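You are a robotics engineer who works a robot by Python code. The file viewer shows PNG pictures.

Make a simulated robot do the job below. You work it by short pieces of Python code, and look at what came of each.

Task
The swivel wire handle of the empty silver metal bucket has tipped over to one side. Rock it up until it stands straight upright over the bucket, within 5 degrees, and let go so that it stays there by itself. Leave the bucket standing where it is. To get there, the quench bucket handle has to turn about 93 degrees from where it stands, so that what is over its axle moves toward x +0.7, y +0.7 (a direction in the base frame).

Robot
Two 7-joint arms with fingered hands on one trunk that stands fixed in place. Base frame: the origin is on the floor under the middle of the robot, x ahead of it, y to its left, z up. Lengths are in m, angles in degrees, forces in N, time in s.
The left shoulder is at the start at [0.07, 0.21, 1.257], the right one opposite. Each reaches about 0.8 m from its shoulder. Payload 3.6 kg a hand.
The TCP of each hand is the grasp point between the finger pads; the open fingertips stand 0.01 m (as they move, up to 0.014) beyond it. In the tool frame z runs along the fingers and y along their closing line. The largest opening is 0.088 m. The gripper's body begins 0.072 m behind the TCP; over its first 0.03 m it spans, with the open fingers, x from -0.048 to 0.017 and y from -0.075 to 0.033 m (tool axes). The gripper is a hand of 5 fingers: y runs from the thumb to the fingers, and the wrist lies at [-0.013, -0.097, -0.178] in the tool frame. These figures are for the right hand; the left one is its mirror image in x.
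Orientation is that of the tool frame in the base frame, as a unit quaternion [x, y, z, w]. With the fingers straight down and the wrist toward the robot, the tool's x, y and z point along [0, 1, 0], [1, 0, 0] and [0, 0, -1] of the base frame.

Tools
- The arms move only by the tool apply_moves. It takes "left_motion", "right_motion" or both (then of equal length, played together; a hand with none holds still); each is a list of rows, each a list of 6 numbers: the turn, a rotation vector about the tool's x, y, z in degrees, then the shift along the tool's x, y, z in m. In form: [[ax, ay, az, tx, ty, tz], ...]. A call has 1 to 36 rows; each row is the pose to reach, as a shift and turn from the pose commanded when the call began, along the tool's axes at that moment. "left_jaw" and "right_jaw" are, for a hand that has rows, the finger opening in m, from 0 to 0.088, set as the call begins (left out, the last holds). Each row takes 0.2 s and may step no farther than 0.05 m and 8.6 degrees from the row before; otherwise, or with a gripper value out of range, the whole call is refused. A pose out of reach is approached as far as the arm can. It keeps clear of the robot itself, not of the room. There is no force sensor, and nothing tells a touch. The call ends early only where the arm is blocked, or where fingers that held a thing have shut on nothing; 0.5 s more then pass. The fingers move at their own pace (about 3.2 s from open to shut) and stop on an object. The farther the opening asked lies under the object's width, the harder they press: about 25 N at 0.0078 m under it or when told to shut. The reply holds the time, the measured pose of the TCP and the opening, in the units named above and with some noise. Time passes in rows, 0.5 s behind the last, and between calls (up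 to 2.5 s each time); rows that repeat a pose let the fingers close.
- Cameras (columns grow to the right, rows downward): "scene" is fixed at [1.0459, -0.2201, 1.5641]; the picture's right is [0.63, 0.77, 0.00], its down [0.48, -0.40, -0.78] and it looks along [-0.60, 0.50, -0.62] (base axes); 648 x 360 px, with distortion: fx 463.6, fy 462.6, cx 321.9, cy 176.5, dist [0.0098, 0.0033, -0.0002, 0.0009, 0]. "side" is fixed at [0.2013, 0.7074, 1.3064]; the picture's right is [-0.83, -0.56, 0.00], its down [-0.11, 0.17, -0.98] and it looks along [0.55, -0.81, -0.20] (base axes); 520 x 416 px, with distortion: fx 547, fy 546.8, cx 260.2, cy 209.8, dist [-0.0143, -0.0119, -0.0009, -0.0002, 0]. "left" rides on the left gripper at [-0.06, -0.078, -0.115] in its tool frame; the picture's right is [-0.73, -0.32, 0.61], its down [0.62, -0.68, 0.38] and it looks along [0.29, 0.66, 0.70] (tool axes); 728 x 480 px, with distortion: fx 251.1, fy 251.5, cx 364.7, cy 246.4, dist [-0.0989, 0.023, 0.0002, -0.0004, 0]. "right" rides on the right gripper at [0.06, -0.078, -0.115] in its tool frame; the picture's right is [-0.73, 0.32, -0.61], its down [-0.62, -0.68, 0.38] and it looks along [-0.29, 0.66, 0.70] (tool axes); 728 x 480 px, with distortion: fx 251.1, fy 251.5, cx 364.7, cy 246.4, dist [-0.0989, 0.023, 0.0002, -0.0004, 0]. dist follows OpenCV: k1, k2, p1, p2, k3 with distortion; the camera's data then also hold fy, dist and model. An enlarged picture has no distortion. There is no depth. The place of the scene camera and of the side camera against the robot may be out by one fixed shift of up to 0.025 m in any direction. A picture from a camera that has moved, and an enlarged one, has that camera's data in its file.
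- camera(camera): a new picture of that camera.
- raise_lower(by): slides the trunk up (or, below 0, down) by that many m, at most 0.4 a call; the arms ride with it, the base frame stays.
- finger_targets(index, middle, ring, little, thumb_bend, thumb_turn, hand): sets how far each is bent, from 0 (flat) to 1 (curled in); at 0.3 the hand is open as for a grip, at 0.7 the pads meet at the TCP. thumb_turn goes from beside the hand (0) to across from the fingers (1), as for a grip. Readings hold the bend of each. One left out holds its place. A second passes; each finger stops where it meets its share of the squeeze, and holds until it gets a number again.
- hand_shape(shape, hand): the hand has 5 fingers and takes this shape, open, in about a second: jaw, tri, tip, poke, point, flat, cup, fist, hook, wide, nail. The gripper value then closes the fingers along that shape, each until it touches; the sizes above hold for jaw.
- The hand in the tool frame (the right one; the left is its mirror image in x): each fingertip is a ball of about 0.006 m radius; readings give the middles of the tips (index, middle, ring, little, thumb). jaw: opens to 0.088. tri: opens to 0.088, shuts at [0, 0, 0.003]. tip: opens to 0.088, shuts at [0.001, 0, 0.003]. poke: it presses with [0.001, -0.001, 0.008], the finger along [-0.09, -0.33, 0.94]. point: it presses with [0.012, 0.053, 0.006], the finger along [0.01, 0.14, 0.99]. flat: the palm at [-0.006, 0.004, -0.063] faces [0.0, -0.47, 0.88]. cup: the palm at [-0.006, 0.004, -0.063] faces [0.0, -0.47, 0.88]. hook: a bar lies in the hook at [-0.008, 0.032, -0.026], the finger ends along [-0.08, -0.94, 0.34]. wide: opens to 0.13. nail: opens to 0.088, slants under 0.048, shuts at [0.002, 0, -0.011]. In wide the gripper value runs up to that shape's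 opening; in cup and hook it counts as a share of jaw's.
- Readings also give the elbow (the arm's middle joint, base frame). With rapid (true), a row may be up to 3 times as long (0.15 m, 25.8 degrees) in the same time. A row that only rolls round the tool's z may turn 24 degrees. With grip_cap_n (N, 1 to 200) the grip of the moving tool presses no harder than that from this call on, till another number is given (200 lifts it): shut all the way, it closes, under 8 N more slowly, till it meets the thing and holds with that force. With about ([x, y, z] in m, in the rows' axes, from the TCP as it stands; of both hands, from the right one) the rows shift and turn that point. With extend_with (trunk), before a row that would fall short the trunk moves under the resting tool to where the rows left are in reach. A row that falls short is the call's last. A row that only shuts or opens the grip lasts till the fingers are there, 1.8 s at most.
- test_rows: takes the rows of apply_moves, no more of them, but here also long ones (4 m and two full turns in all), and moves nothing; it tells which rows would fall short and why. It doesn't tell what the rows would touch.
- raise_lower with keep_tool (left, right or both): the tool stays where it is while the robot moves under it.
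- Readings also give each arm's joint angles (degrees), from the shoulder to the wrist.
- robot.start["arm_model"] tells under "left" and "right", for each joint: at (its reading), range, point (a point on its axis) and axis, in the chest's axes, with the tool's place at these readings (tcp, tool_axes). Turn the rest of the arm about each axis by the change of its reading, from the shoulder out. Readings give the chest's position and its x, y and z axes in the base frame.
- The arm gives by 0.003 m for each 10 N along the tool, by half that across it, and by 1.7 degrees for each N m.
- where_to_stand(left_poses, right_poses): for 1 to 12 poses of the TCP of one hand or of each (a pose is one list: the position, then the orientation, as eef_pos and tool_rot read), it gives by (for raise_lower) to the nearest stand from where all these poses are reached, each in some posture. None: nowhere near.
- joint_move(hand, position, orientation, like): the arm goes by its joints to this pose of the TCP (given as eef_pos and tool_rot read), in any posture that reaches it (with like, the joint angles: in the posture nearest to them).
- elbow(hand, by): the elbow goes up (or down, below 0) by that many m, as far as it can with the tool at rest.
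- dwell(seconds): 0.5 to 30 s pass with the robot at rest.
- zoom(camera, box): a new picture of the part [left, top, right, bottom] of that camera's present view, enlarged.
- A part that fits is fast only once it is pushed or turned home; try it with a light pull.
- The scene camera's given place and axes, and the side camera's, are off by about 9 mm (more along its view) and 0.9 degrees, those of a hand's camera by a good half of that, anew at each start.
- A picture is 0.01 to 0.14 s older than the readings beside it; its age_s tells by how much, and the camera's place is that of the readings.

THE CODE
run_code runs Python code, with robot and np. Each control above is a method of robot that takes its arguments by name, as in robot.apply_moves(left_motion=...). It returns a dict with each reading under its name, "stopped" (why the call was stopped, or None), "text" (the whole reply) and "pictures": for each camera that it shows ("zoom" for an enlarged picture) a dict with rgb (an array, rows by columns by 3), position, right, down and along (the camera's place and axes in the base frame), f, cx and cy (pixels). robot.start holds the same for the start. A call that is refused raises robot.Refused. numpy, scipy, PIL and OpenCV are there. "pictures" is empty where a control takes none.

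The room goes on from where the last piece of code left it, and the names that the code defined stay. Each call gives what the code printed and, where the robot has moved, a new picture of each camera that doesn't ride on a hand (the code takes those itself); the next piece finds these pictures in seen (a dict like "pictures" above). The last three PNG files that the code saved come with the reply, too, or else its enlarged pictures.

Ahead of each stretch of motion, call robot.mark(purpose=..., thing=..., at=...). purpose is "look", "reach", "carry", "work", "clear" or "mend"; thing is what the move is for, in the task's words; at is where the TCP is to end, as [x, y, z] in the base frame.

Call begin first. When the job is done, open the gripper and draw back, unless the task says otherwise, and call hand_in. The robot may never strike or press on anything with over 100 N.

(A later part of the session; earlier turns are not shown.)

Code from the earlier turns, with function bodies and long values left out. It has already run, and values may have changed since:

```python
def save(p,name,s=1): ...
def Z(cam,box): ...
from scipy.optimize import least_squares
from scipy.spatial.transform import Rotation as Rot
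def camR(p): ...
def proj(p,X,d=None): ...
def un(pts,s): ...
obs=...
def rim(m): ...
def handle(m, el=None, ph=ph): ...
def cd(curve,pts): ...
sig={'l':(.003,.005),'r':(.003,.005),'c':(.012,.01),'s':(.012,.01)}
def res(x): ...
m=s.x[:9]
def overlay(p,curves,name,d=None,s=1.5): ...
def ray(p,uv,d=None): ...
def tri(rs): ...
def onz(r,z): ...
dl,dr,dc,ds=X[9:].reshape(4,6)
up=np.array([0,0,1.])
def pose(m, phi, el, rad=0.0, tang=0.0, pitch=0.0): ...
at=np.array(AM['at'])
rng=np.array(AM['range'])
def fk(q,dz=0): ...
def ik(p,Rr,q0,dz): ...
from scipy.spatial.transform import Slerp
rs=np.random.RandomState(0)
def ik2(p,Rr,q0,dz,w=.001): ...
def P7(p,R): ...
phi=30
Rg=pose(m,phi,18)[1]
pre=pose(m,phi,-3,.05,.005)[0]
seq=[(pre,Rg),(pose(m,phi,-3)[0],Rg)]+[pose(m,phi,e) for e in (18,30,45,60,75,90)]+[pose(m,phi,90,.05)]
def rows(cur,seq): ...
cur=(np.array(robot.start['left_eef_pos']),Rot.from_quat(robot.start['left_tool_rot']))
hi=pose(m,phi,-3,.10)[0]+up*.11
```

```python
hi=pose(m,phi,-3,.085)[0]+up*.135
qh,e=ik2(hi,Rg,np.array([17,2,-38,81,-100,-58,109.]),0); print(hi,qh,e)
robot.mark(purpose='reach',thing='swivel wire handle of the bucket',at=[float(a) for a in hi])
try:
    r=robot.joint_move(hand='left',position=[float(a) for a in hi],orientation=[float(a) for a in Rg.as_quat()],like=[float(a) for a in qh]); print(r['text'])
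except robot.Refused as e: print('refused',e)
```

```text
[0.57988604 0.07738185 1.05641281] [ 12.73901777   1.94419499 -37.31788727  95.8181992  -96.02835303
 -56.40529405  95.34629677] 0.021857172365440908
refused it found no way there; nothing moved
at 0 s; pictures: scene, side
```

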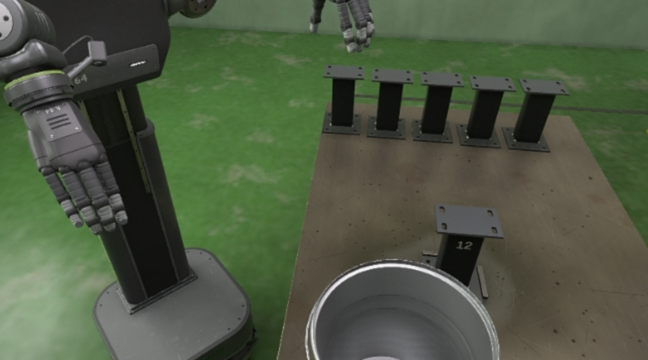

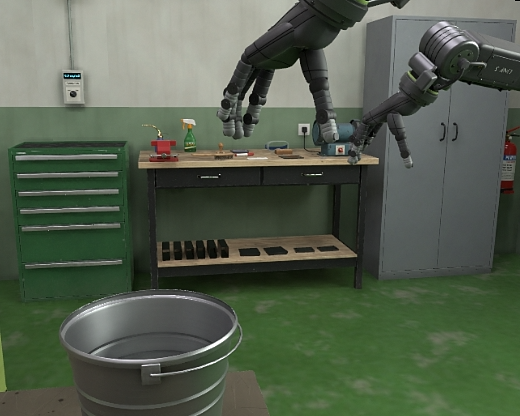

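```python
def dev(q1):
    T=np.array([fk(at+(q1-at)*t)[0] for t in np.linspace(0,1,11)]); a,b=T[0],T[-1]; v=b-a
    s=np.clip((T-a)@v/(v@v),0,1); return np.linalg.norm(T-a-np.outer(s,v),axis=1).max(), min(a[2],b[2])-T[:,2].min(), np.linalg.norm(np.diff(T,axis=0),axis=1).sum()
sl=Slerp([0,1],Rot.concatenate([cur[1],Rg])); out=[]
for p in ([.58,.08,1.056],[.56,.12,1.12],[.53,.18,1.12],[.55,.22,1.08],[.5,.26,1.12],[.55,.3,1.1],[.55,.2,1.18]):
    for t in (.5,.75,1):
        for q0 in ([10,10,-35,110,-70,-56,85.],[10,10,-35,110,110,56,-95.]):
            q,e=ik2(np.array(p),sl(t),np.array(q0),0)
            print(p,t,q.round(0),round(e,1),np.round(dev(q),2))
```

```text
[0.58, 0.08, 1.056] 0.5 [ 17.  -3. -26. 114. -35. -67.  34.] 0.0 [0.29 0.09 0.78]
[0.58, 0.08, 1.056] 0.5 [  19.    0.  -29.  114.  146.   69. -143.] 0.1 [0.15 0.   0.48]
[0.58, 0.08, 1.056] 0.75 [ 13.   2. -34. 109. -62. -55.  63.] 0.0 [0.32 0.1  0.84]
[0.58, 0.08, 1.056] 0.75 [  13.    3.  -34.  109.  118.   56. -117.] 0.0 [0.15 0.   0.47]
[0.58, 0.08, 1.056] 1 [ 13.   2. -37.  96. -96. -56.  95.] 0.0 [0.37 0.11 0.96]
[0.58, 0.08, 1.056] 1 [ 12.   1. -35.  96.  82.  54. -84.] 0.0 [0.21 0.03 0.58]
[0.56, 0.12, 1.12] 0.5 [ 19.  -7. -18. 125. -29. -75.  18.] 0.1 [0.25 0.1  0.66]
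[0.56, 0.12, 1.12] 0.5 [  21.   -1.  -22.  125.  153.   78. -156.] 0.1 [0.13 0.   0.41]
[0.56, 0.12, 1.12] 0.75 [ 13.   3. -27. 123. -50. -58.  45.] 0.0 [0.27 0.11 0.69]
[0.56, 0.12, 1.12] 0.75 [  14.    6.  -30.  123.  130.   61. -132.] 0.1 [0.1  0.   0.32]
[0.56, 0.12, 1.12] 1 [ 10.   6. -32. 113. -84. -52.  79.] 0.0 [0.31 0.11 0.78]
[0.56, 0.12, 1.12] 1 [  10.    5.  -32.  113.   96.   51. -101.] 0.0 [0.14 0.02 0.39]
[0.53, 0.18, 1.12] 0.5 [ 14.  -2. -10. 135. -19. -76.  12.] 0.1 [0.21 0.07 0.52]
[0.53, 0.18, 1.12] 0.5 [  17.   10.  -16.  135.  163.   80. -156.] 0.2 [0.1  0.   0.38]
[0.53, 0.18, 1.12] 0.75 [  5.   9. -19. 133. -41. -56.  41.] 0.0 [0.22 0.08 0.54]
[0.53, 0.18, 1.12] 0.75 [   8.   16.  -24.  133.  138.   61. -132.] 0.1 [0.06 0.   0.23]
[0.53, 0.18, 1.12] 1 [  2.  12. -25. 123. -79. -48.  79.] 0.0 [0.26 0.08 0.63]
[0.53, 0.18, 1.12] 1 [   2.   12.  -24.  123.  101.   47. -101.] 0.0 [0.08 0.   0.27]
[0.55, 0.22, 1.08] 0.5 [ 11.  12.  -8. 129. -11. -68.  24.] 0.1 [0.19 0.03 0.49]
[0.55, 0.22, 1.08] 0.5 [  10.    4.   -6.  129.  164.   66. -163.] 11.1 [0.12 0.   0.39]
[0.55, 0.22, 1.08] 0.75 [  3.  17. -16. 126. -40. -49.  52.] 0.0 [0.2  0.04 0.52]
[0.55, 0.22, 1.08] 0.75 [   6.   26.  -22.  126.  138.   55. -118.] 0.1 [0.06 0.   0.26]
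[0.55, 0.22, 1.08] 1 [  1.  17. -21. 116. -83. -45.  93.] 0.0 [0.26 0.04 0.63]
[0.55, 0.22, 1.08] 1 [  0.  15. -19. 116.  96.  43. -88.] 0.0 [0.09 0.   0.29]
[0.5, 0.26, 1.12] 0.5 [ 13.  49. -15. 141.   1. -77.  53.] 0.1 [0.13 0.02 0.36]
[0.5, 0.26, 1.12] 0.5 [   9.   -0.   -1.  141.  164.   76. -172.] 34.0 [0.11 0.   0.4 ]
[0.5, 0.26, 1.12] 0.75 [ -4.  20.  -5. 140. -27. -52.  42.] 0.1 [0.13 0.04 0.38]
[0.5, 0.26, 1.12] 0.75 [  -0.   38.  -15.  140.  148.   61. -118.] 0.1 [0.03 0.   0.21]
[0.5, 0.26, 1.12] 1 [ -8.  20. -11. 131. -72. -41.  83.] 0.0 [0.18 0.04 0.46]
[0.5, 0.26, 1.12] 1 [ -8.  22. -13. 131. 108.  43. -97.] 0.0 [0.02 0.   0.17]
[0.55, 0.3, 1.1] 0.5 [ 19.  60. -24. 128.   4. -64.  64.] 0.1 [0.14 0.   0.38]
[0.55, 0.3, 1.1] 0.5 [ 118.   70. -147.  128.  164.   62.  -59.] 38.6 [0.06 0.   0.3 ]
[0.55, 0.3, 1.1] 0.75 [  1.  30.  -5. 127. -26. -46.  53.] 0.0 [0.13 0.01 0.39]
[0.55, 0.3, 1.1] 0.75 [   6.   49.  -19.  127.  149.   56. -103.] 0.1 [0.05 0.   0.24]
[0.55, 0.3, 1.1] 1 [ -2.  23.  -8. 118. -73. -36.  92.] 0.0 [0.19 0.01 0.49]
[0.55, 0.3, 1.1] 1 [ -2.  25.  -9. 118. 107.  38. -87.] 0.0 [0.05 0.   0.22]
[0.55, 0.2, 1.18] 0.5 [ 27. -18.   3. 132. -19. -81.  -9.] 0.3 [0.2  0.06 0.49]
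[0.55, 0.2, 1.18] 0.5 [  25.   -3.   -5.  132.  164.   81. -172.] 14.3 [0.14 0.   0.47]
[0.55, 0.2, 1.18] 0.75 [ 16.   6. -13. 133. -29. -62.  28.] 0.1 [0.2  0.08 0.49]
[0.55, 0.2, 1.18] 0.75 [  19.   17.  -19.  133.  151.   68. -140.] 0.1 [0.07 0.   0.25]
[0.55, 0.2, 1.18] 1 [ 10.  12. -20. 127. -62. -48.  64.] 0.0 [0.23 0.09 0.55]
[0.55, 0.2, 1.18] 1 [  11.   15.  -22.  127.  118.   50. -115.] 0.0 [0.06 0.   0.19]
at 0 s; pictures: none, as the robot has not moved
```

```python
w1=np.array([.52,.25,1.085]); Rw=sl(.75)
q1,e=ik2(w1,Rw,np.array([0,20,-8,135,-30,-50,48.]),0); print(q1,e,dev(q1))
robot.mark(purpose='reach',thing='swivel wire handle of the bucket',at=[float(a) for a in w1])
try:
    r=robot.joint_move(hand='left',position=[float(a) for a in w1],orientation=[float(a) for a in Rw.as_quat()],like=[float(a) for a in q1]); print(r['text'])
except robot.Refused as e: print('refused',e)
```

```text
[ -4.04306298  18.52740577  -8.40320711 132.48685925 -34.53360055
 -46.0379738   48.33804692] 0.03948575038574883 (np.float64(0.1579645776282504), np.float64(0.031141811997211333), np.float64(0.4369222645771105))
t: 3.7
left_eef_pos: [0.5196, 0.2503, 1.0838]
left_tool_rot: [0.529, 0.707, 0.346, 0.316]
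left_finger_gap: 0.0877
left_shape: jaw
left_bend: [0.3, 0.3, 0.3, 0.3, 0.3, 0.97]
left_fingertips: [[-0.005, 0.0489, 0.0022], [0.0093, 0.0503, 0.0019], [0.0228, 0.0497, 0.0004], [0.0361, 0.0477, -0.0157], [0.0, -0.0504, 0.0014]]
left_joint angles: [14.3, 53.4, -39.2, 133.1, -39.2, -70.8, 84.9]
left_elbow: [0.1429, 0.4446, 1.0705]
right_eef_pos: [0.5481, -0.1501, 1.1961]
right_tool_rot: [0.708, 0.706, 0.0, 0.0]
right_finger_gap: 0.0876
right_shape: jaw
right_bend: [0.3, 0.3, 0.3, 0.3, 0.3, 0.97]
right_fingertips: [[0.0049, 0.0493, 0.0022], [-0.009, 0.0506, 0.0033], [-0.0226, 0.0496, 0.0007], [-0.0359, 0.0478, -0.0163], [0.0, -0.0501, 0.0011]]
right_joint angles: [108.6, 45.2, -91.7, 107.8, -107.1, 80.1, -115.6]
right_elbow: [0.2954, -0.407, 1.3324]
trunk travel left (down, up): [-0.793, 0.147]
chest position: [0.0032, -0.0005, 1.2578]
chest axes: [[1.0, 0.0, -0.0024], [0.0, 1.0, -0.0003], [0.0024, 0.0003, 1.0]]
at 4 s; pictures: scene, side
```

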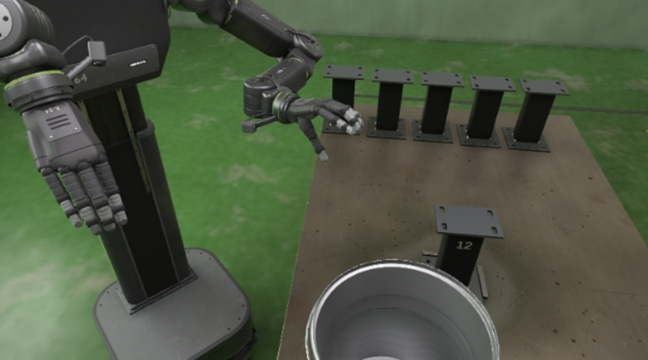

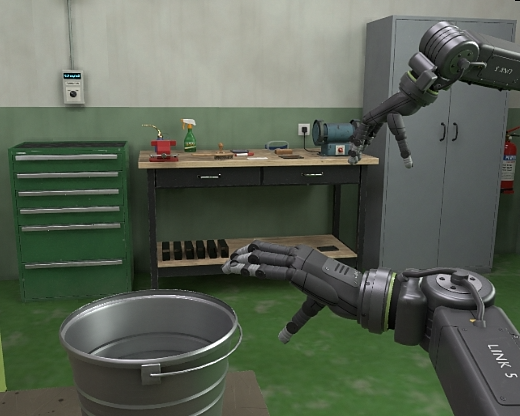

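```python
cur=(w1,Rw)
L1=robot.camera(camera='left')['pictures']['left']; overlay(L1,[(rim(m)[::8],'red'),(handle(m)[::8],'blue')],'l1.png')
for dz in (0,-.05,-.1,-.15):
    print(dz,robot.test_rows(left_motion=rows(cur,[(p-up*dz,R) for p,R in seq]))['text'])
```

```text
0 every row is in reach
left fingertips at the last pose, as now bent (base frame): [[0.769, 0.239, 1.102], [0.762, 0.248, 1.094], [0.752, 0.257, 1.089], [0.737, 0.269, 1.097], [0.697, 0.172, 1.1]]
-0.05 every row is in reach
left fingertips at the last pose, as now bent (base frame): [[0.769, 0.239, 1.152], [0.762, 0.248, 1.144], [0.752, 0.257, 1.139], [0.737, 0.269, 1.147], [0.697, 0.172, 1.15]]
-0.1 every row is in reach
left fingertips at the last pose, as now bent (base frame): [[0.769, 0.239, 1.202], [0.762, 0.248, 1.194], [0.752, 0.257, 1.189], [0.737, 0.269, 1.197], [0.697, 0.172, 1.2]]
-0.15 every row is in reach
left fingertips at the last pose, as now bent (base frame): [[0.769, 0.239, 1.252], [0.762, 0.248, 1.244], [0.752, 0.257, 1.239], [0.737, 0.269, 1.247], [0.697, 0.171, 1.25]]
at 4 s; pictures: scene, side, l1.png
```

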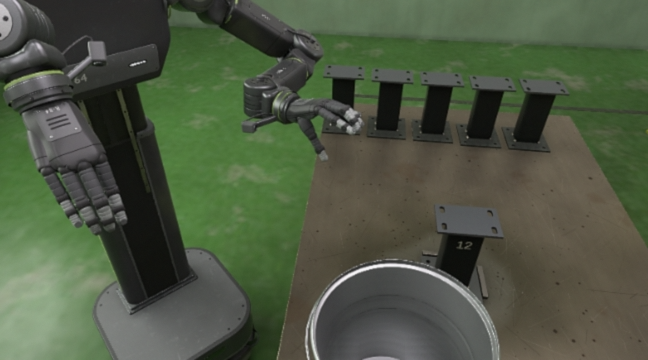

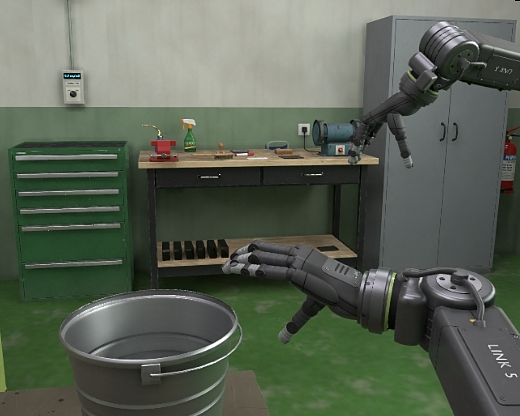

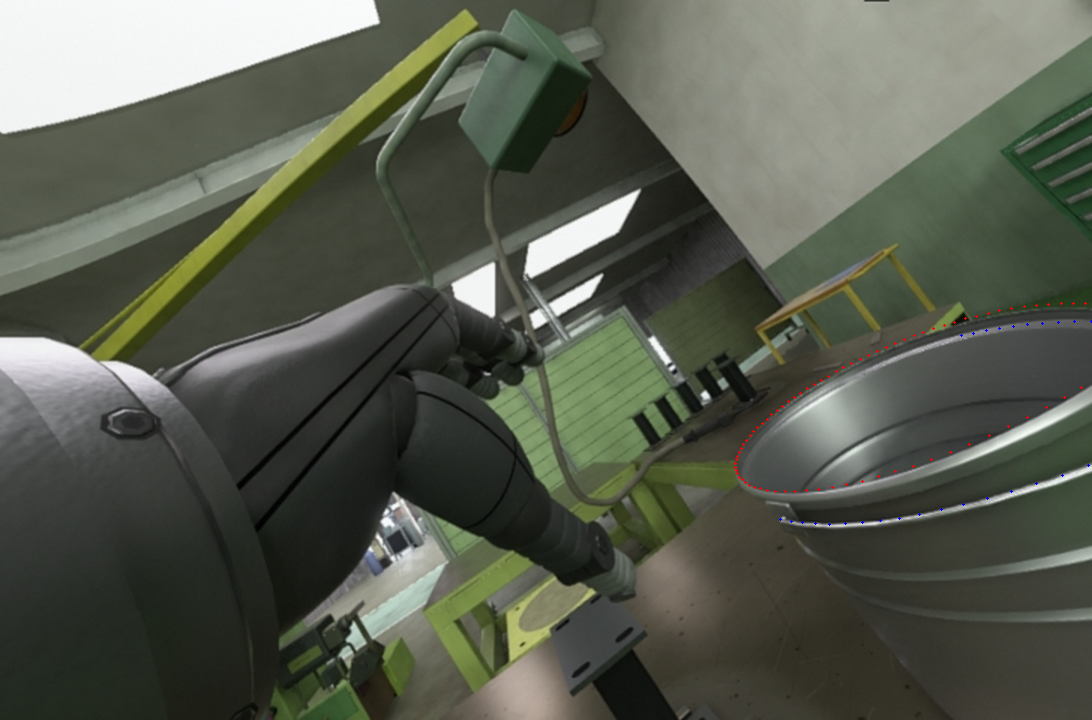

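```python
zl1=Z('left',[480,190,728,360])
def line(a,b,n,ease=True):
    s=Slerp([0,1],Rot.concatenate([a[1],b[1]])); T=np.linspace(0,1,n+1)[1:]
    if ease: T=T*T*(3-2*T)
    return [(a[0]+(b[0]-a[0])*t,s(t)) for t in T]
def go(sq,**kw):
    global cur,r
    r=robot.apply_moves(left_motion=rows(cur,sq),**kw); cur=sq[-1]
    print('stopped',r['stopped'],'cmd',cur[0].round(4),cur[1].as_quat().round(3))
    print('\n'.join(l for l in r['text'].split('\n') if not l.startswith('right')))
    return r
pre=pose(m,phi,np.degrees(m[8]),.03,-.016)[0]-Rg.apply([0,-.021,.006])
robot.mark(purpose='reach',thing='swivel wire handle of the bucket',at=[float(a) for a in pre])
go(line(cur,(pre,Rg),11),left_jaw=.03)
L2=robot.camera(camera='left')['pictures']['left']
def tips(r): return np.array(r['left_eef_pos'])+Rot.from_quat(r['left_tool_rot']).apply(r['left_fingertips'])
overlay(L2,[(rim(m)[::8],'red'),(handle(m)[::8],'blue'),(tips(r),'yellow')],'l2.png')
zs2=Z('side',[200,290,320,386]); overlay(zs2,[(rim(m)[::8],'red'),(handle(m)[::8],'blue'),(tips(r),'yellow')],'s2.png',ds,2)
zc2=Z('scene',[270,240,400,312]); overlay(zc2,[(rim(m)[::8],'red'),(handle(m)[::8],'blue'),(tips(r),'yellow')],'c2.png',dc,1.5)
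```

```text
{'position': array([0.3995, 0.1584, 1.0891]), 'right': array([ 0.4982, -0.6708, -0.5494]), 'down': array([-0.1993,  0.528 , -0.8255]), 'along': array([0.8439, 0.5208, 0.1293]), 'f': 636.6, 'cx': -299.1, 'cy': 160.0, 'age_s': 0.027} (479, 728, 3)
stopped None cmd [0.6324 0.0961 0.9289] [0.435 0.667 0.447 0.408]
t: 6.9
left_eef_pos: [0.6325, 0.0965, 0.929]
left_tool_rot: [0.436, 0.666, 0.449, 0.406]
left_finger_gap: 0.0299
left_shape: jaw
left_bend: [0.57, 0.56, 0.56, 0.56, 0.56, 1.0]
left_fingertips: [[-0.0055, 0.02, 0.0025], [0.0088, 0.0207, 0.0035], [0.0229, 0.0203, -0.0005], [0.0361, 0.0223, -0.0103], [-0.0004, -0.022, 0.0025]]
left_joint angles: [28.5, 6.0, -56.1, 58.5, -91.4, -72.8, 126.1]
left_elbow: [0.2314, 0.2202, 0.992]
left joints allow a turn about the tool's z of: [250.0, -40.0]
trunk travel left (down, up): [-0.793, 0.147]
chest position: [0.0035, -0.0005, 1.2566]
chest axes: [[1.0, 0.0, -0.0029], [0.0, 1.0, 0.0007], [0.0029, -0.0007, 1.0]]
{'position': array([0.2013, 0.7074, 1.3064]), 'right': array([-0.8306, -0.5569,  0.    ]), 'down': array([-0.1133,  0.169 , -0.9791]), 'along': array([ 0.5453, -0.8132, -0.2035]), 'f': 2364.6, 'cx': 260.6, 'cy': -347.1, 'age_s': 0.076} (417, 520, 3)
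{'position': array([ 1.0459, -0.2201,  1.5641]), 'right': array([0.6346, 0.7728, 0.    ]), 'down': array([ 0.4813, -0.3952, -0.7824]), 'along': array([-0.6047,  0.4965, -0.6228]), 'f': 2308.3, 'cx': 258.8, 'cy': -316.6, 'age_s': 0.067} (359, 648, 3)
at 7 s; pictures: scene, side, l2.png, s2.png, c2.png
```

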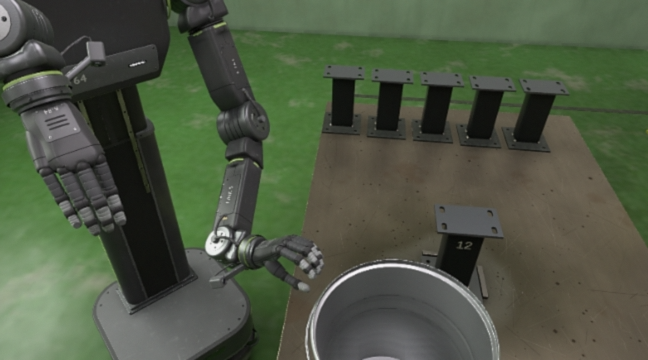

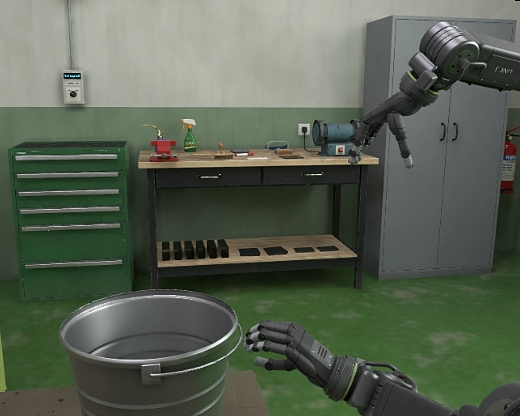

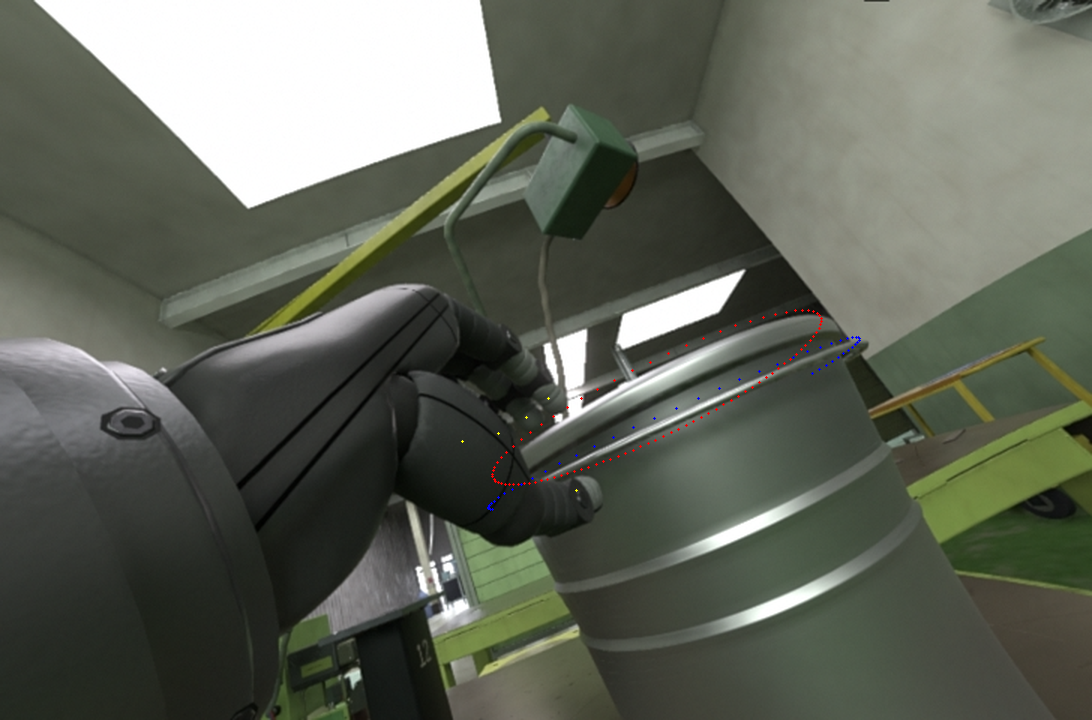

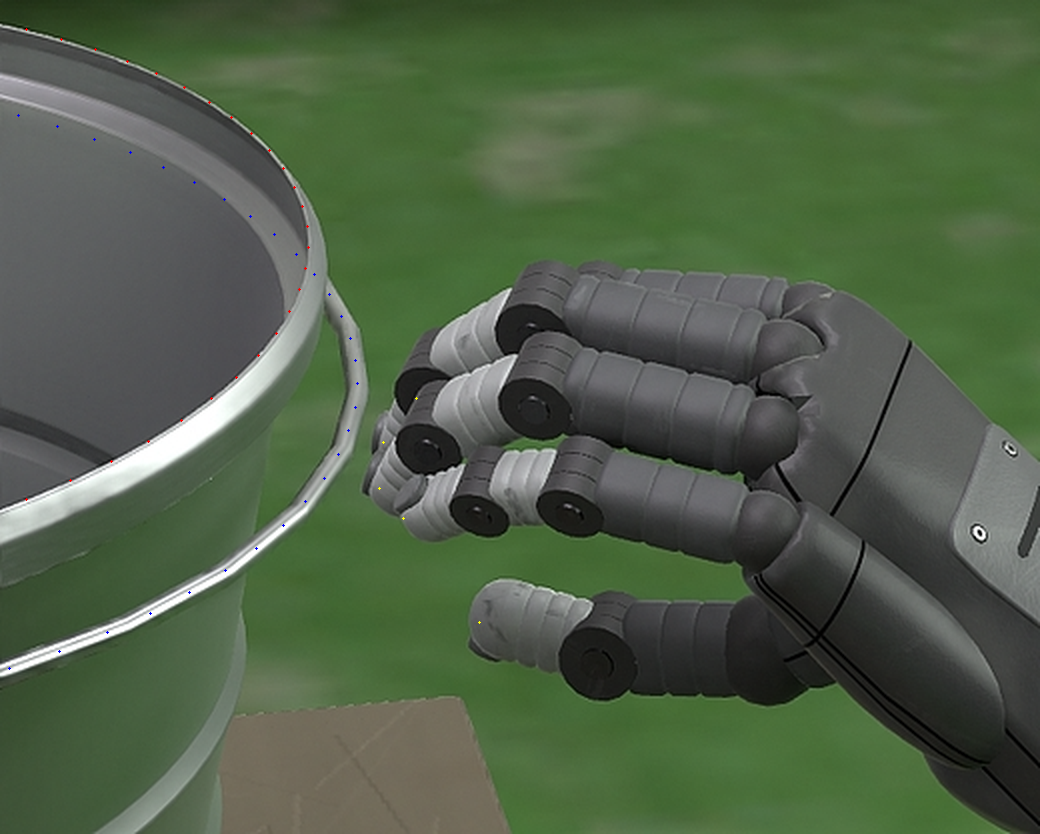

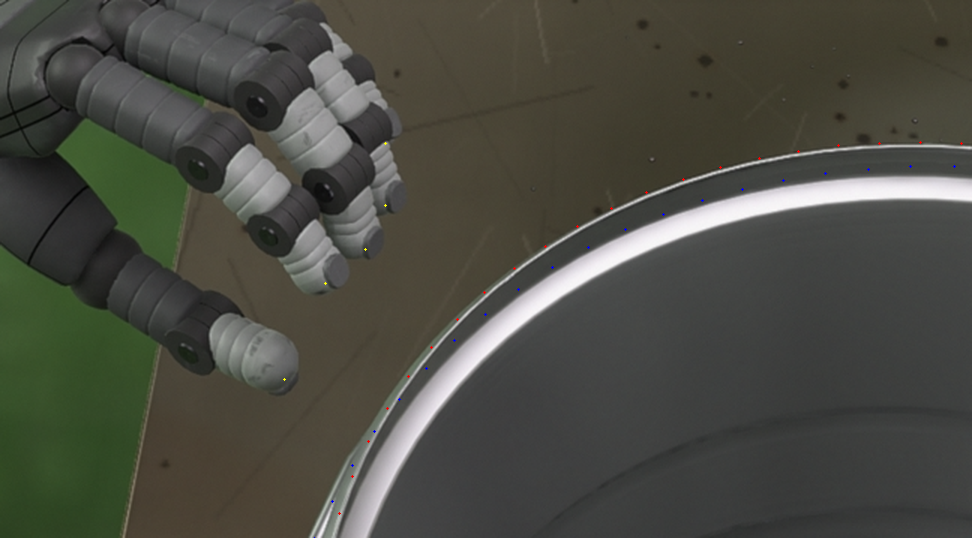

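```python
r2=r
zl2=Z('left',[340,195,600,366]); save(zl2,'zl2.png',1.5)
save(zl1,'zl1.png',1.5)
zr2=Z('right',[20,90,230,228]); overlay(zr2,[(rim(m)[::8],'red'),(handle(m)[::8],'blue'),(tips(r),'yellow')],'r2.png',dr,1.5)
print(r2['left_fingertips'],tips(r2))
```

```text
{'position': array([ 0.5249, -0.0051,  0.8945]), 'right': array([ 0.7061, -0.6089, -0.3615]), 'down': array([ 0.0296,  0.5354, -0.8441]), 'along': array([0.7075, 0.5853, 0.396 ]), 'f': 641.6, 'cx': 64.9, 'cy': 142.9, 'age_s': 0.031} (479, 728, 3)
{'position': array([ 0.4709, -0.0892,  1.3116]), 'right': array([ 0.3239, -0.7266,  0.6059]), 'down': array([-0.6817, -0.6234, -0.3831]), 'along': array([ 0.656 , -0.2889, -0.6972]), 'f': 742.9, 'cx': 1137.7, 'cy': 523.9, 'age_s': 0.035} (479, 728, 3)
[[-0.0055, 0.02, 0.0025], [0.0088, 0.0207, 0.0035], [0.0229, 0.0203, -0.0005], [0.0361, 0.0223, -0.0103], [-0.0004, -0.022, 0.0025]] [[0.64074958 0.09624464 0.94819321]
 [0.63768327 0.11015749 0.94645814]
 [0.62977606 0.12242287 0.94504166]
 [0.6172418  0.13294226 0.94759406]
 [0.63019149 0.09196507 0.90744739]]
at 7 s; pictures: zl2.png, zl1.png, r2.png
```

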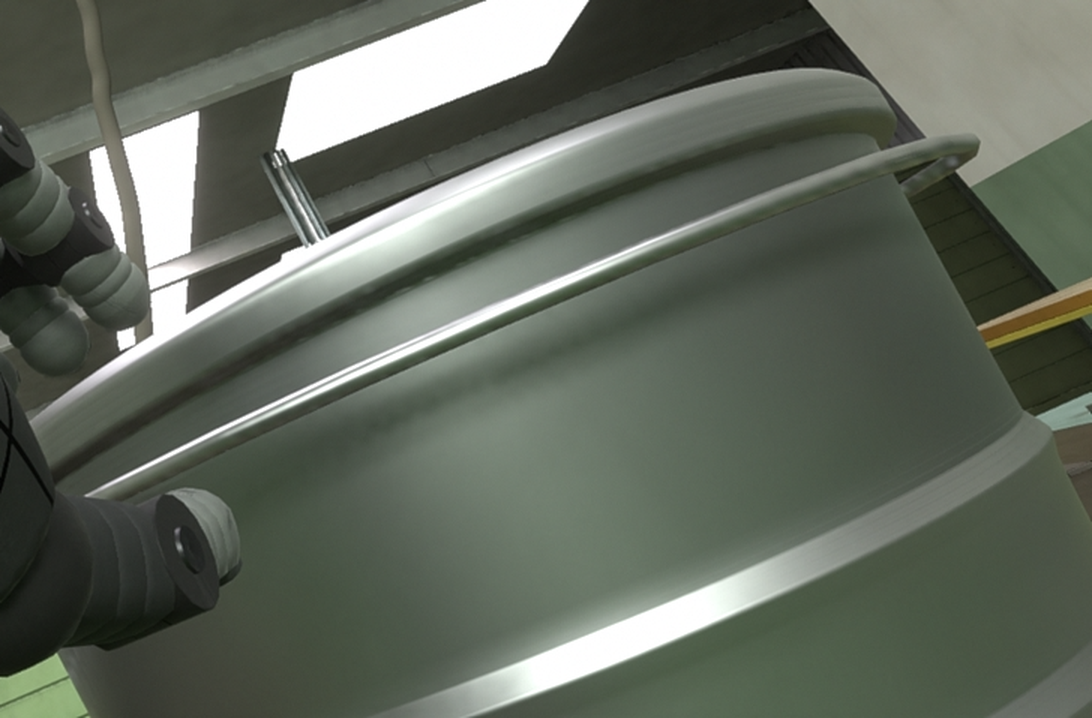

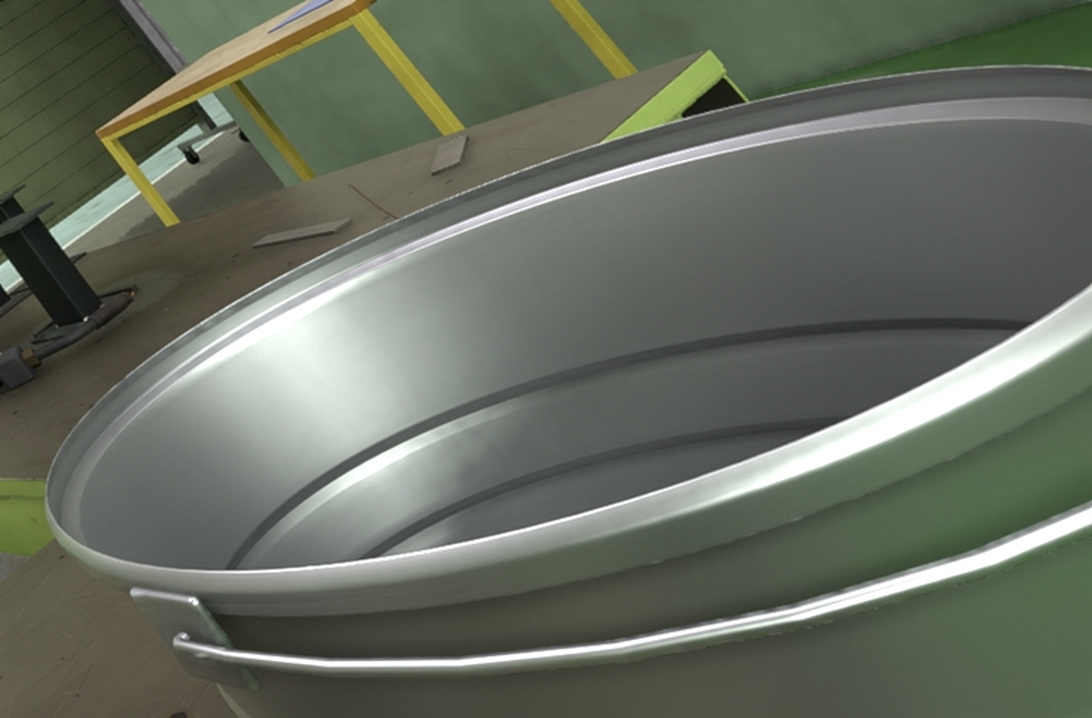

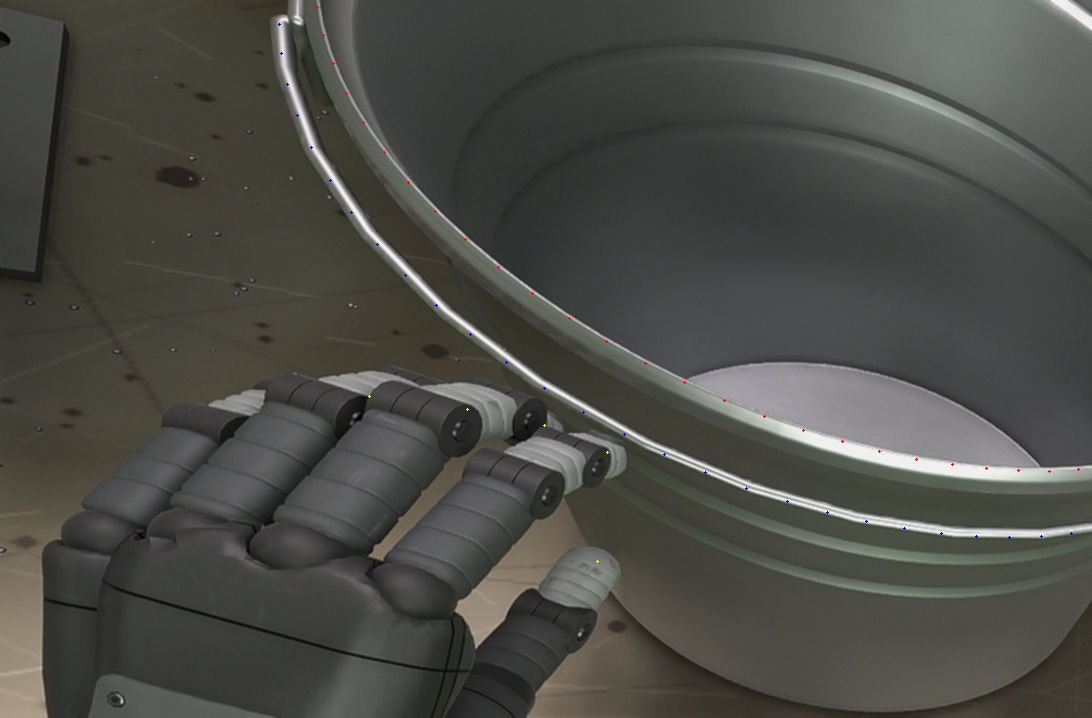

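```python
T2=tips(r2)
views=[('l',)+obs['l'],('r',)+obs['r'],('c',)+obs['c'],('s',)+obs['s'],
('l',zl1,un([(50,490),(90,408),(160,350),(260,288),(400,217),(550,160),(700,113),(850,81),(1000,67),(1080,68),(1080,293),(1000,342),(900,392),(800,437),(700,476),(600,508),(500,535),(400,553),(300,567),(200,570),(120,562)],1.5),
  un([(240,658),(330,666),(450,665),(600,653),(700,632),(800,613),(900,586),(980,563),(1080,525)],1.5),un([(181,644)],1.5)),
('l',zl2,None,un([(110,497),(200,452),(300,404),(400,360),(500,315),(600,273),(700,230),(800,192),(900,159),(950,144),(970,146),(930,178)],1.5),None),
('s',zs2,None,un([(20,667),(120,625),(225,573),(300,511),(342,450),(357,385),(350,330)],2),None)]
tipobs=[('l',zl2,0,(119,300),1.5),('l',zl2,1,(55,345),1.5),('l',zl2,4,(195,535),1.5),('c',zc2,4,(272,363),1.5),('c',zc2,0,(320,270),1.5),('c',zc2,1,(358,236),1.5),
 ('s',zs2,4,(505,615),2),('s',zs2,3,(428,513),2),('r',zr2,4,(590,577),1.5),('r',zr2,0,(603,458),1.5)]
ks='lrcs'
def dd(x,k,p):
    d=x[9+6*ks.index(k):15+6*ks.index(k)]; R=camR(p); return np.r_[R.T@d[:3],R.T@d[3:]]
def res2(x):
    m=x[:9]; o=[]; j=0
    for k,p,a,b,e in views:
        d=dd(x,k,p)
        if k=='l' and p is not zl2:
            n=x[33+6*j:39+6*j]; j+=1; d=d+n; o+=list(n[:3]/.0007)+list(n[3:]/.002)
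        if a is not None: o+=list(cd(proj(p,rim(m),d),a)/1.5)
        o+=list(cd(proj(p,handle(m),d),b)/1.5)
        if e is not None: o+=list((proj(p,handle(m)[0],d)[0]-e[0])/1.5)
    for k,p,i,uv,s_ in tipobs: o+=list((proj(p,T2[i],dd(x,k,p))[0]-un([uv],s_)[0])/3)
    for i,k in enumerate(ks):
        d=x[9+6*i:15+6*i]; o+=list(d[:3]/sig[k][0])+list(d[3:]/sig[k][1])
    return np.array(o)
s=least_squares(res2,np.r_[m,np.zeros(36)],x_scale=.01,loss='soft_l1'); X2=s.x; m2=X2[:9]
print(m2.round(4),np.degrees(m2[[4,8]]),np.sqrt(np.mean(s.fun**2))); print(X2[9:].reshape(6,6).round(4))
print(np.sqrt(np.diag(np.linalg.inv(s.jac.T@s.jac)))[:9].round(4)); print(s.fun[-44:-24].round(1))
print(pose(m,30,np.degrees(m[8]))[0],pose(m2,30,np.degrees(m2[8]))[0])
for k,p,s_ in (('l',zl2,1.5),('s',zs2,2),('l',zl1,1.5)): overlay(p,[(rim(m2)[::4],'red'),(handle(m2)[::4],'blue'),(T2,'yellow')],f'q{k}{id(p)%97}.png',dd(X2,k,p),s_)
```

```text
[ 0.8054  0.141   0.9496  0.1366  0.7954  0.9303  0.1461  0.146  -0.0549] [45.57569739 -3.14357392] 0.5654900182671637
[[-0.0033 -0.0014  0.0011  0.      0.0018 -0.002 ]
 [ 0.0008 -0.0005  0.0008 -0.0011  0.0111  0.0061]
 [ 0.0035 -0.0034  0.01    0.0018 -0.0017 -0.0082]
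 [-0.0095  0.0025 -0.0109 -0.0075 -0.0019 -0.0051]
 [ 0.0003  0.0001  0.0001 -0.0002 -0.001   0.0009]
 [-0.0001 -0.0001 -0.     -0.001   0.0005 -0.0004]]
[0.0008 0.0007 0.0005 0.0005 0.0057 0.0007 0.0006 0.0006 0.004 ]
[ 0.  -0.7  1.2  0.  -0.3  0.9  0.6  0.3 -0.9 -0.2 -0.4 -0.1 -0.7  0.1
 -0.2 -0.2  0.3 -2.1 -0.5  0.2]
[0.6616545  0.10036341 0.92475611] [0.6648689  0.10192777 0.92336614]
at 7 s; pictures: ql45.png, qs8.png, ql4.png
```

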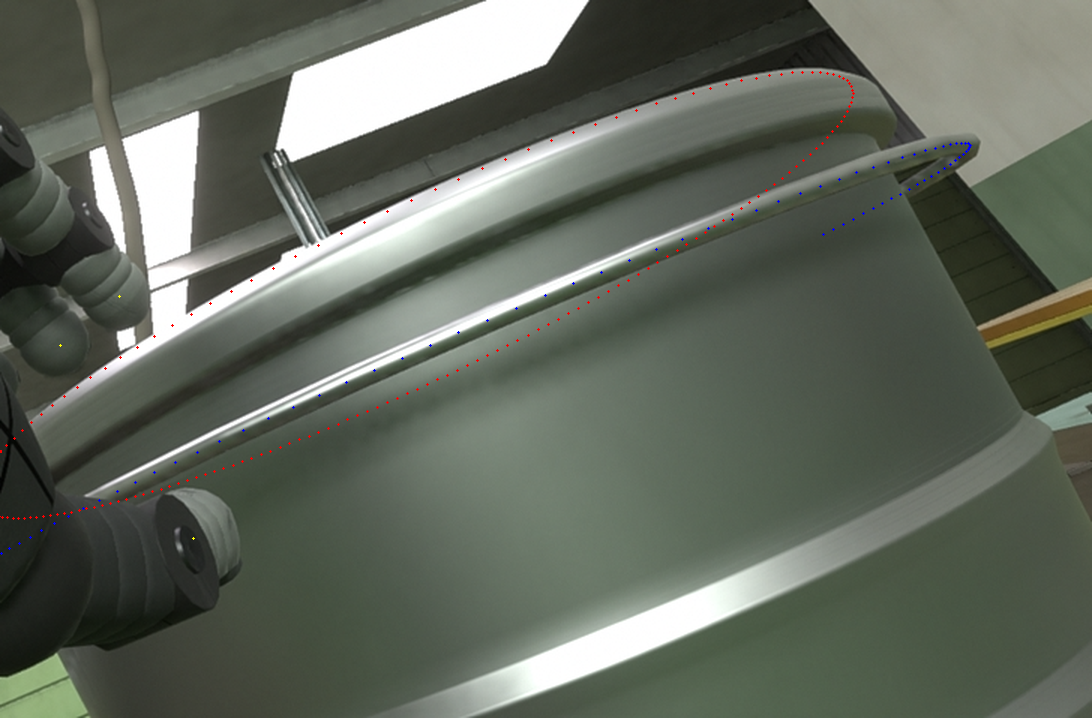

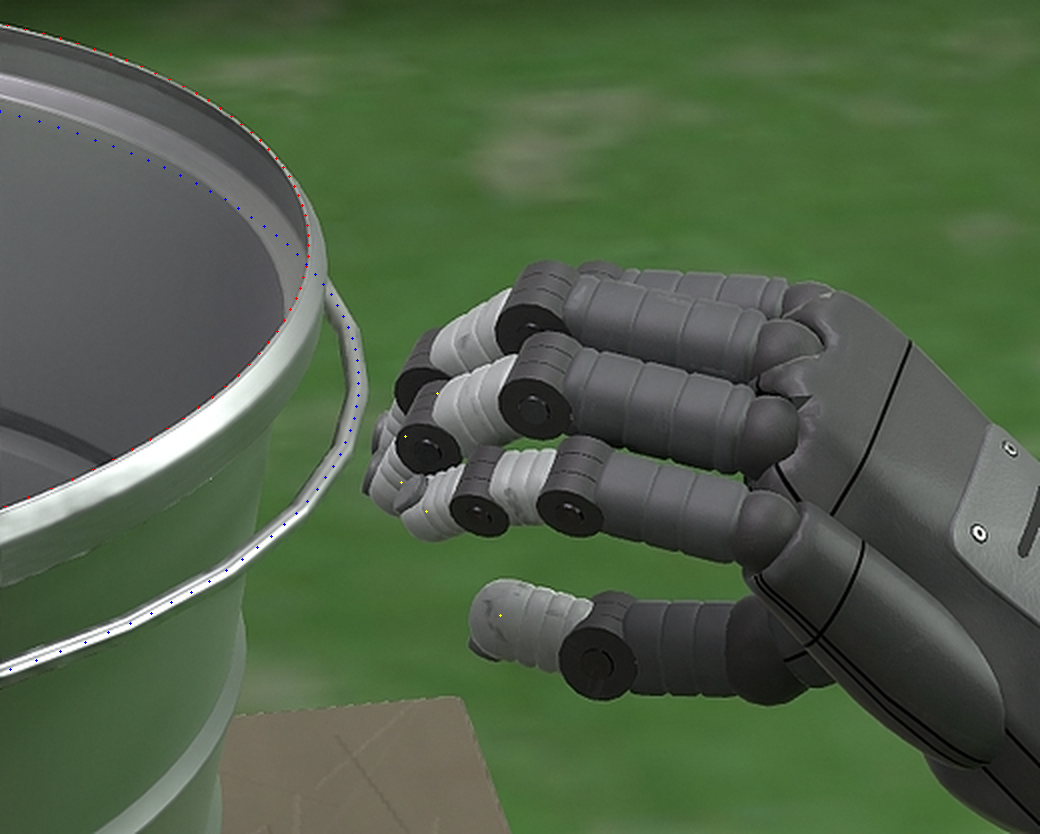

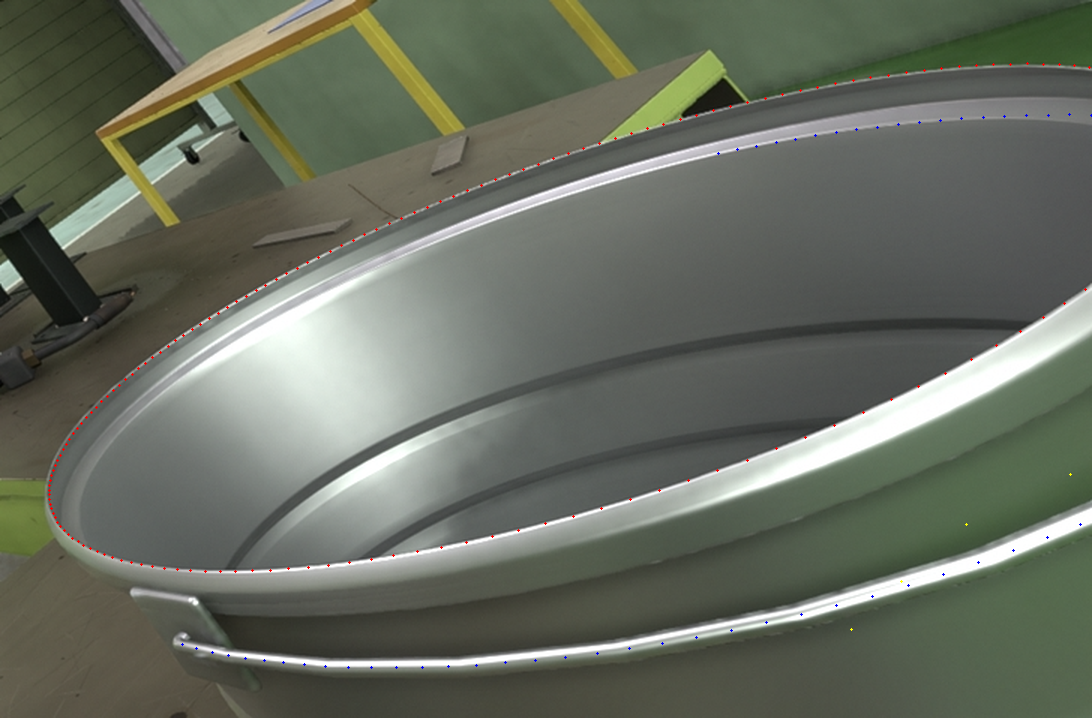

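```python
m=m2; C=np.array([m[0],m[1],0]); el0=np.degrees(m[8])
er=pose(m,phi,0)[0]-C; er[2]=0; er/=np.linalg.norm(er)
TH=np.array([-.0004,-.030,.003])
def thumb_at(rr,z,R=Rg): return (C+er*rr+up*z-R.apply(TH),R)
g=thumb_at(.1455,.911)
sq=[]
for a,b in zip((.02,.1,.28,.55,.82,.96,1),(.25,.55,.8,.9,.95,1,1)):
    d=g[0]-cur[0]; sq.append((cur[0]+np.r_[d[:2]*a,d[2]*b],Rg))
lift=[thumb_at(rr,z) for rr,z in ((.146,.915),(.147,.921),(.1482,.928),(.1487,.935),(.1487,.942),(.1483,.949),(.146,.956))]
arc=[pose(m,phi,e,.0015) for e in np.arange(30,91,5)]
print(lift[-1][0],[pose(m,phi,e,.0015)[0].round(4) for e in (24,26,28,30)])
print(robot.test_rows(left_motion=rows(cur,sq+lift+arc+[pose(m,phi,94,.0015),pose(m,phi,90,.06)]))['text'])
t=robot.test_rows(left_motion=rows(cur,sq+lift+arc))['text']
if 'every row' in t:
    robot.mark(purpose='reach',thing='swivel wire handle of the bucket',at=[float(a) for a in g[0]])
    go(sq,left_jaw=.046)
def look(el,boxes={}):
    out={}
    for cam,k,box,s_ in (('left','l',[270,195,530,366],1.3),('side','s',[170,290,290,386],2),('right','r',[20,90,230,228],1.3)):
        p=robot.zoom(camera=cam,box=boxes.get(k,box))['pictures']['zoom']; out[k]=p
        overlay(p,[(rim(m)[::8],'red'),(handle(m,np.radians(el))[::8],'blue'),(tips(r),'yellow')],f'k{k}.png',dd(X2,k,p),s_)
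    return out
K3=look(el0)
T=tips(r); print(np.c_[np.linalg.norm((T-C)[:,:2],axis=1),T[:,2]].round(4))
```

```text
[0.66833125 0.10809592 0.98527274] [array([0.671 , 0.1093, 0.9823]), array([0.6723, 0.1106, 0.9863]), array([0.6738, 0.1121, 0.9903]), array([0.6753, 0.1136, 0.9942])]
every row is in reach
left fingertips at the last pose, as now bent (base frame): [[0.75, 0.223, 1.109], [0.742, 0.233, 1.102], [0.732, 0.242, 1.097], [0.722, 0.255, 1.099], [0.717, 0.197, 1.107]]
stopped None cmd [0.6688 0.1082 0.9403] [0.435 0.667 0.447 0.408]
t: 8.7
left_eef_pos: [0.6709, 0.1096, 0.9403]
left_tool_rot: [0.436, 0.666, 0.449, 0.406]
left_finger_gap: 0.0451
left_shape: jaw
left_bend: [0.49, 0.49, 0.49, 0.49, 0.5, 1.0]
left_fingertips: [[-0.0052, 0.0288, 0.0033], [0.0091, 0.0287, 0.0033], [0.0226, 0.0286, -0.0006], [0.0363, 0.0305, -0.0101], [0.0004, -0.0288, 0.0015]]
left_joint angles: [34.1, 4.4, -55.0, 50.6, -90.6, -69.5, 129.8]
left_elbow: [0.2587, 0.2099, 1.0097]
left joints allow a turn about the tool's z of: [260.0, -60.0]
trunk travel left (down, up): [-0.793, 0.147]
chest position: [0.0037, -0.0005, 1.2566]
chest axes: [[1.0, 0.0, -0.003], [0.0, 1.0, 0.0007], [0.003, -0.0007, 1.0]]
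[[0.1271 0.9676]
 [0.1288 0.9654]
 [0.1355 0.9643]
 [0.148  0.9666]
 [0.1443 0.9124]]
at 9 s; pictures: scene, side, kl.png, ks.png, kr.png
```

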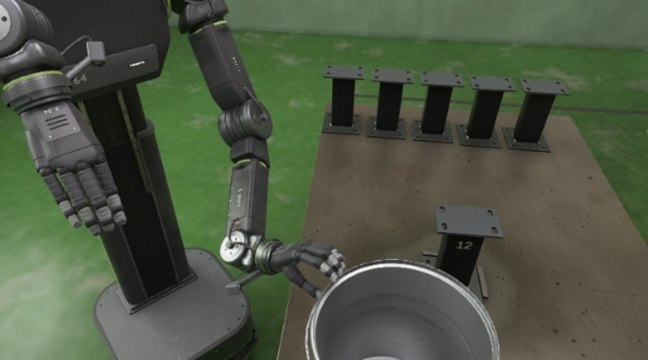

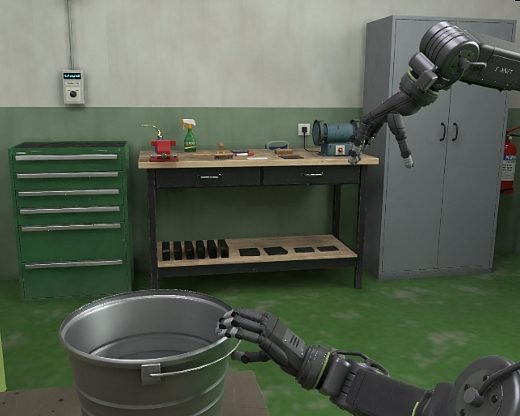

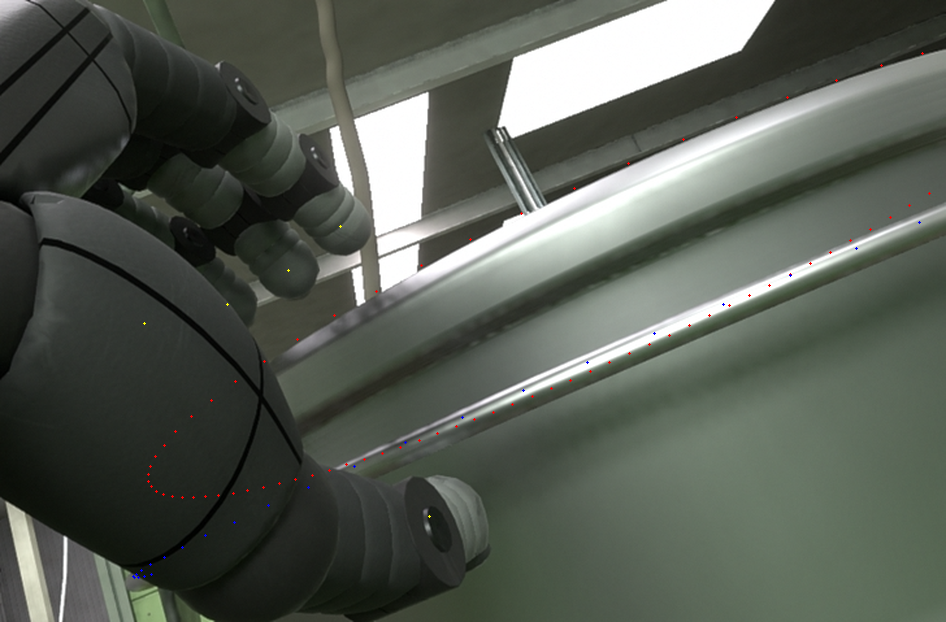

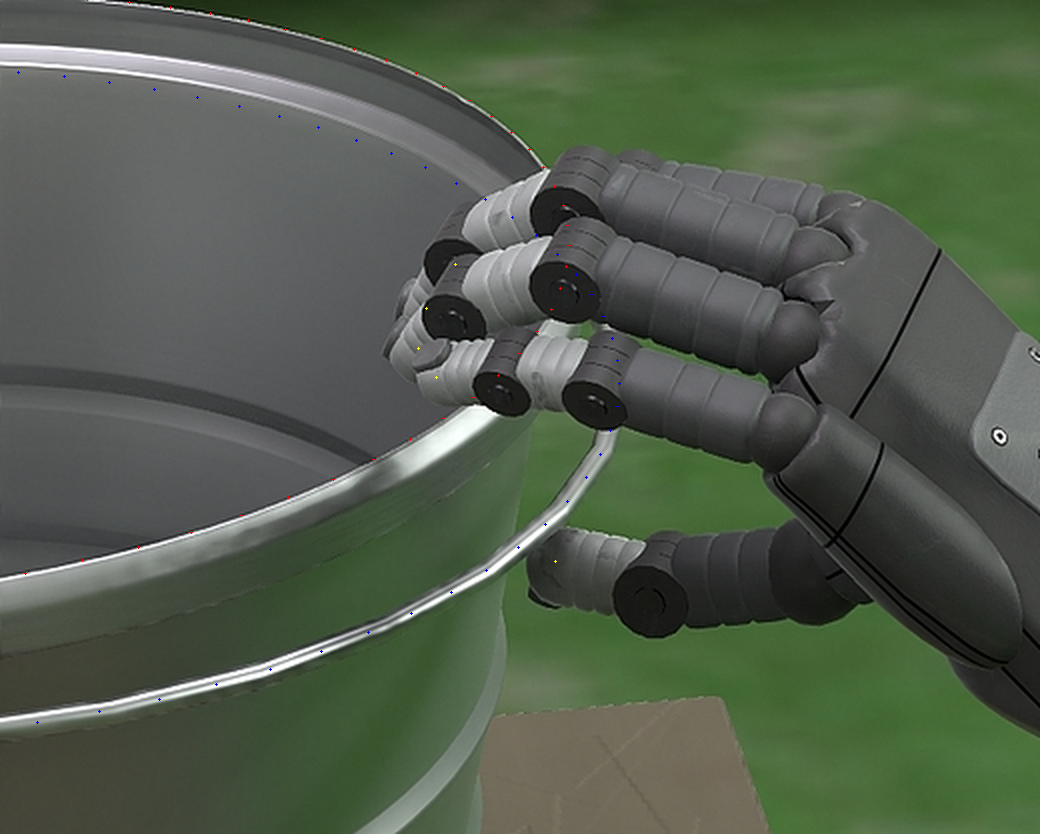

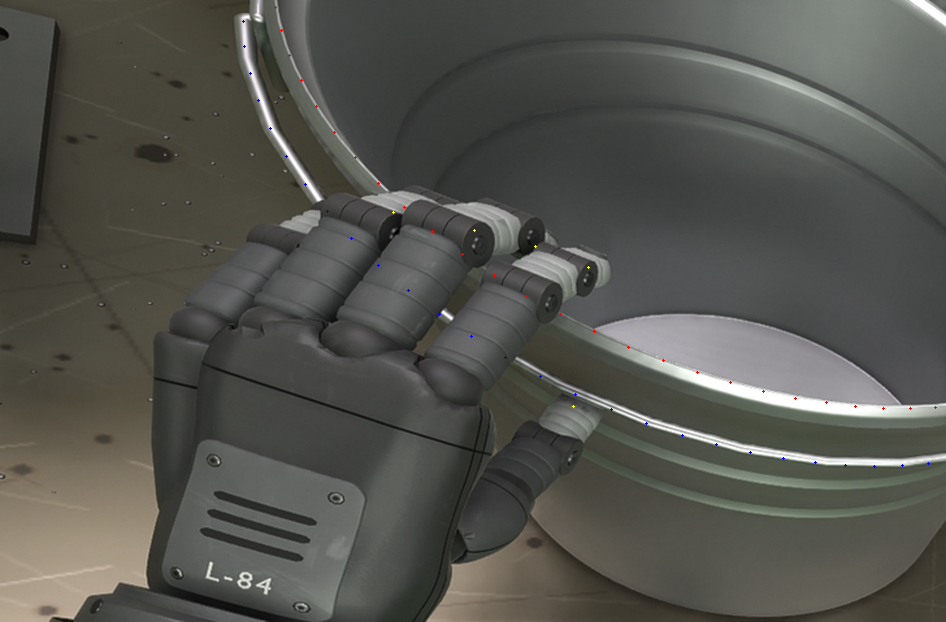

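```python
for i in range(3):
    q=robot.camera(camera='left'); print(q['text'][:500]); p=q['pictures']['left']; print(p['position'],p['along'])
print(L2['position'],L2['along'],r2['left_eef_pos'],K3['l']['position'])
print(robot.test_rows(left_motion=[[0,0,0,0,0,0]])['text'])
```

```text
taken
[0.5638 0.0072 0.9055] [0.7071 0.5873 0.394 ]
taken
[0.5638 0.0072 0.9055] [0.7071 0.5873 0.394 ]
taken
[0.5638 0.0072 0.9055] [0.7071 0.5873 0.394 ]
[ 0.5249 -0.0051  0.8945] [0.7075 0.5853 0.396 ] [0.6325, 0.0965, 0.929] [0.5638 0.0072 0.9055]
every row is in reach
left fingertips at the last pose, as now bent (base frame): [[0.679, 0.111, 0.968], [0.675, 0.124, 0.966], [0.668, 0.136, 0.964], [0.656, 0.147, 0.967], [0.664, 0.102, 0.912]]
at 9 s; pictures: scene, side
```

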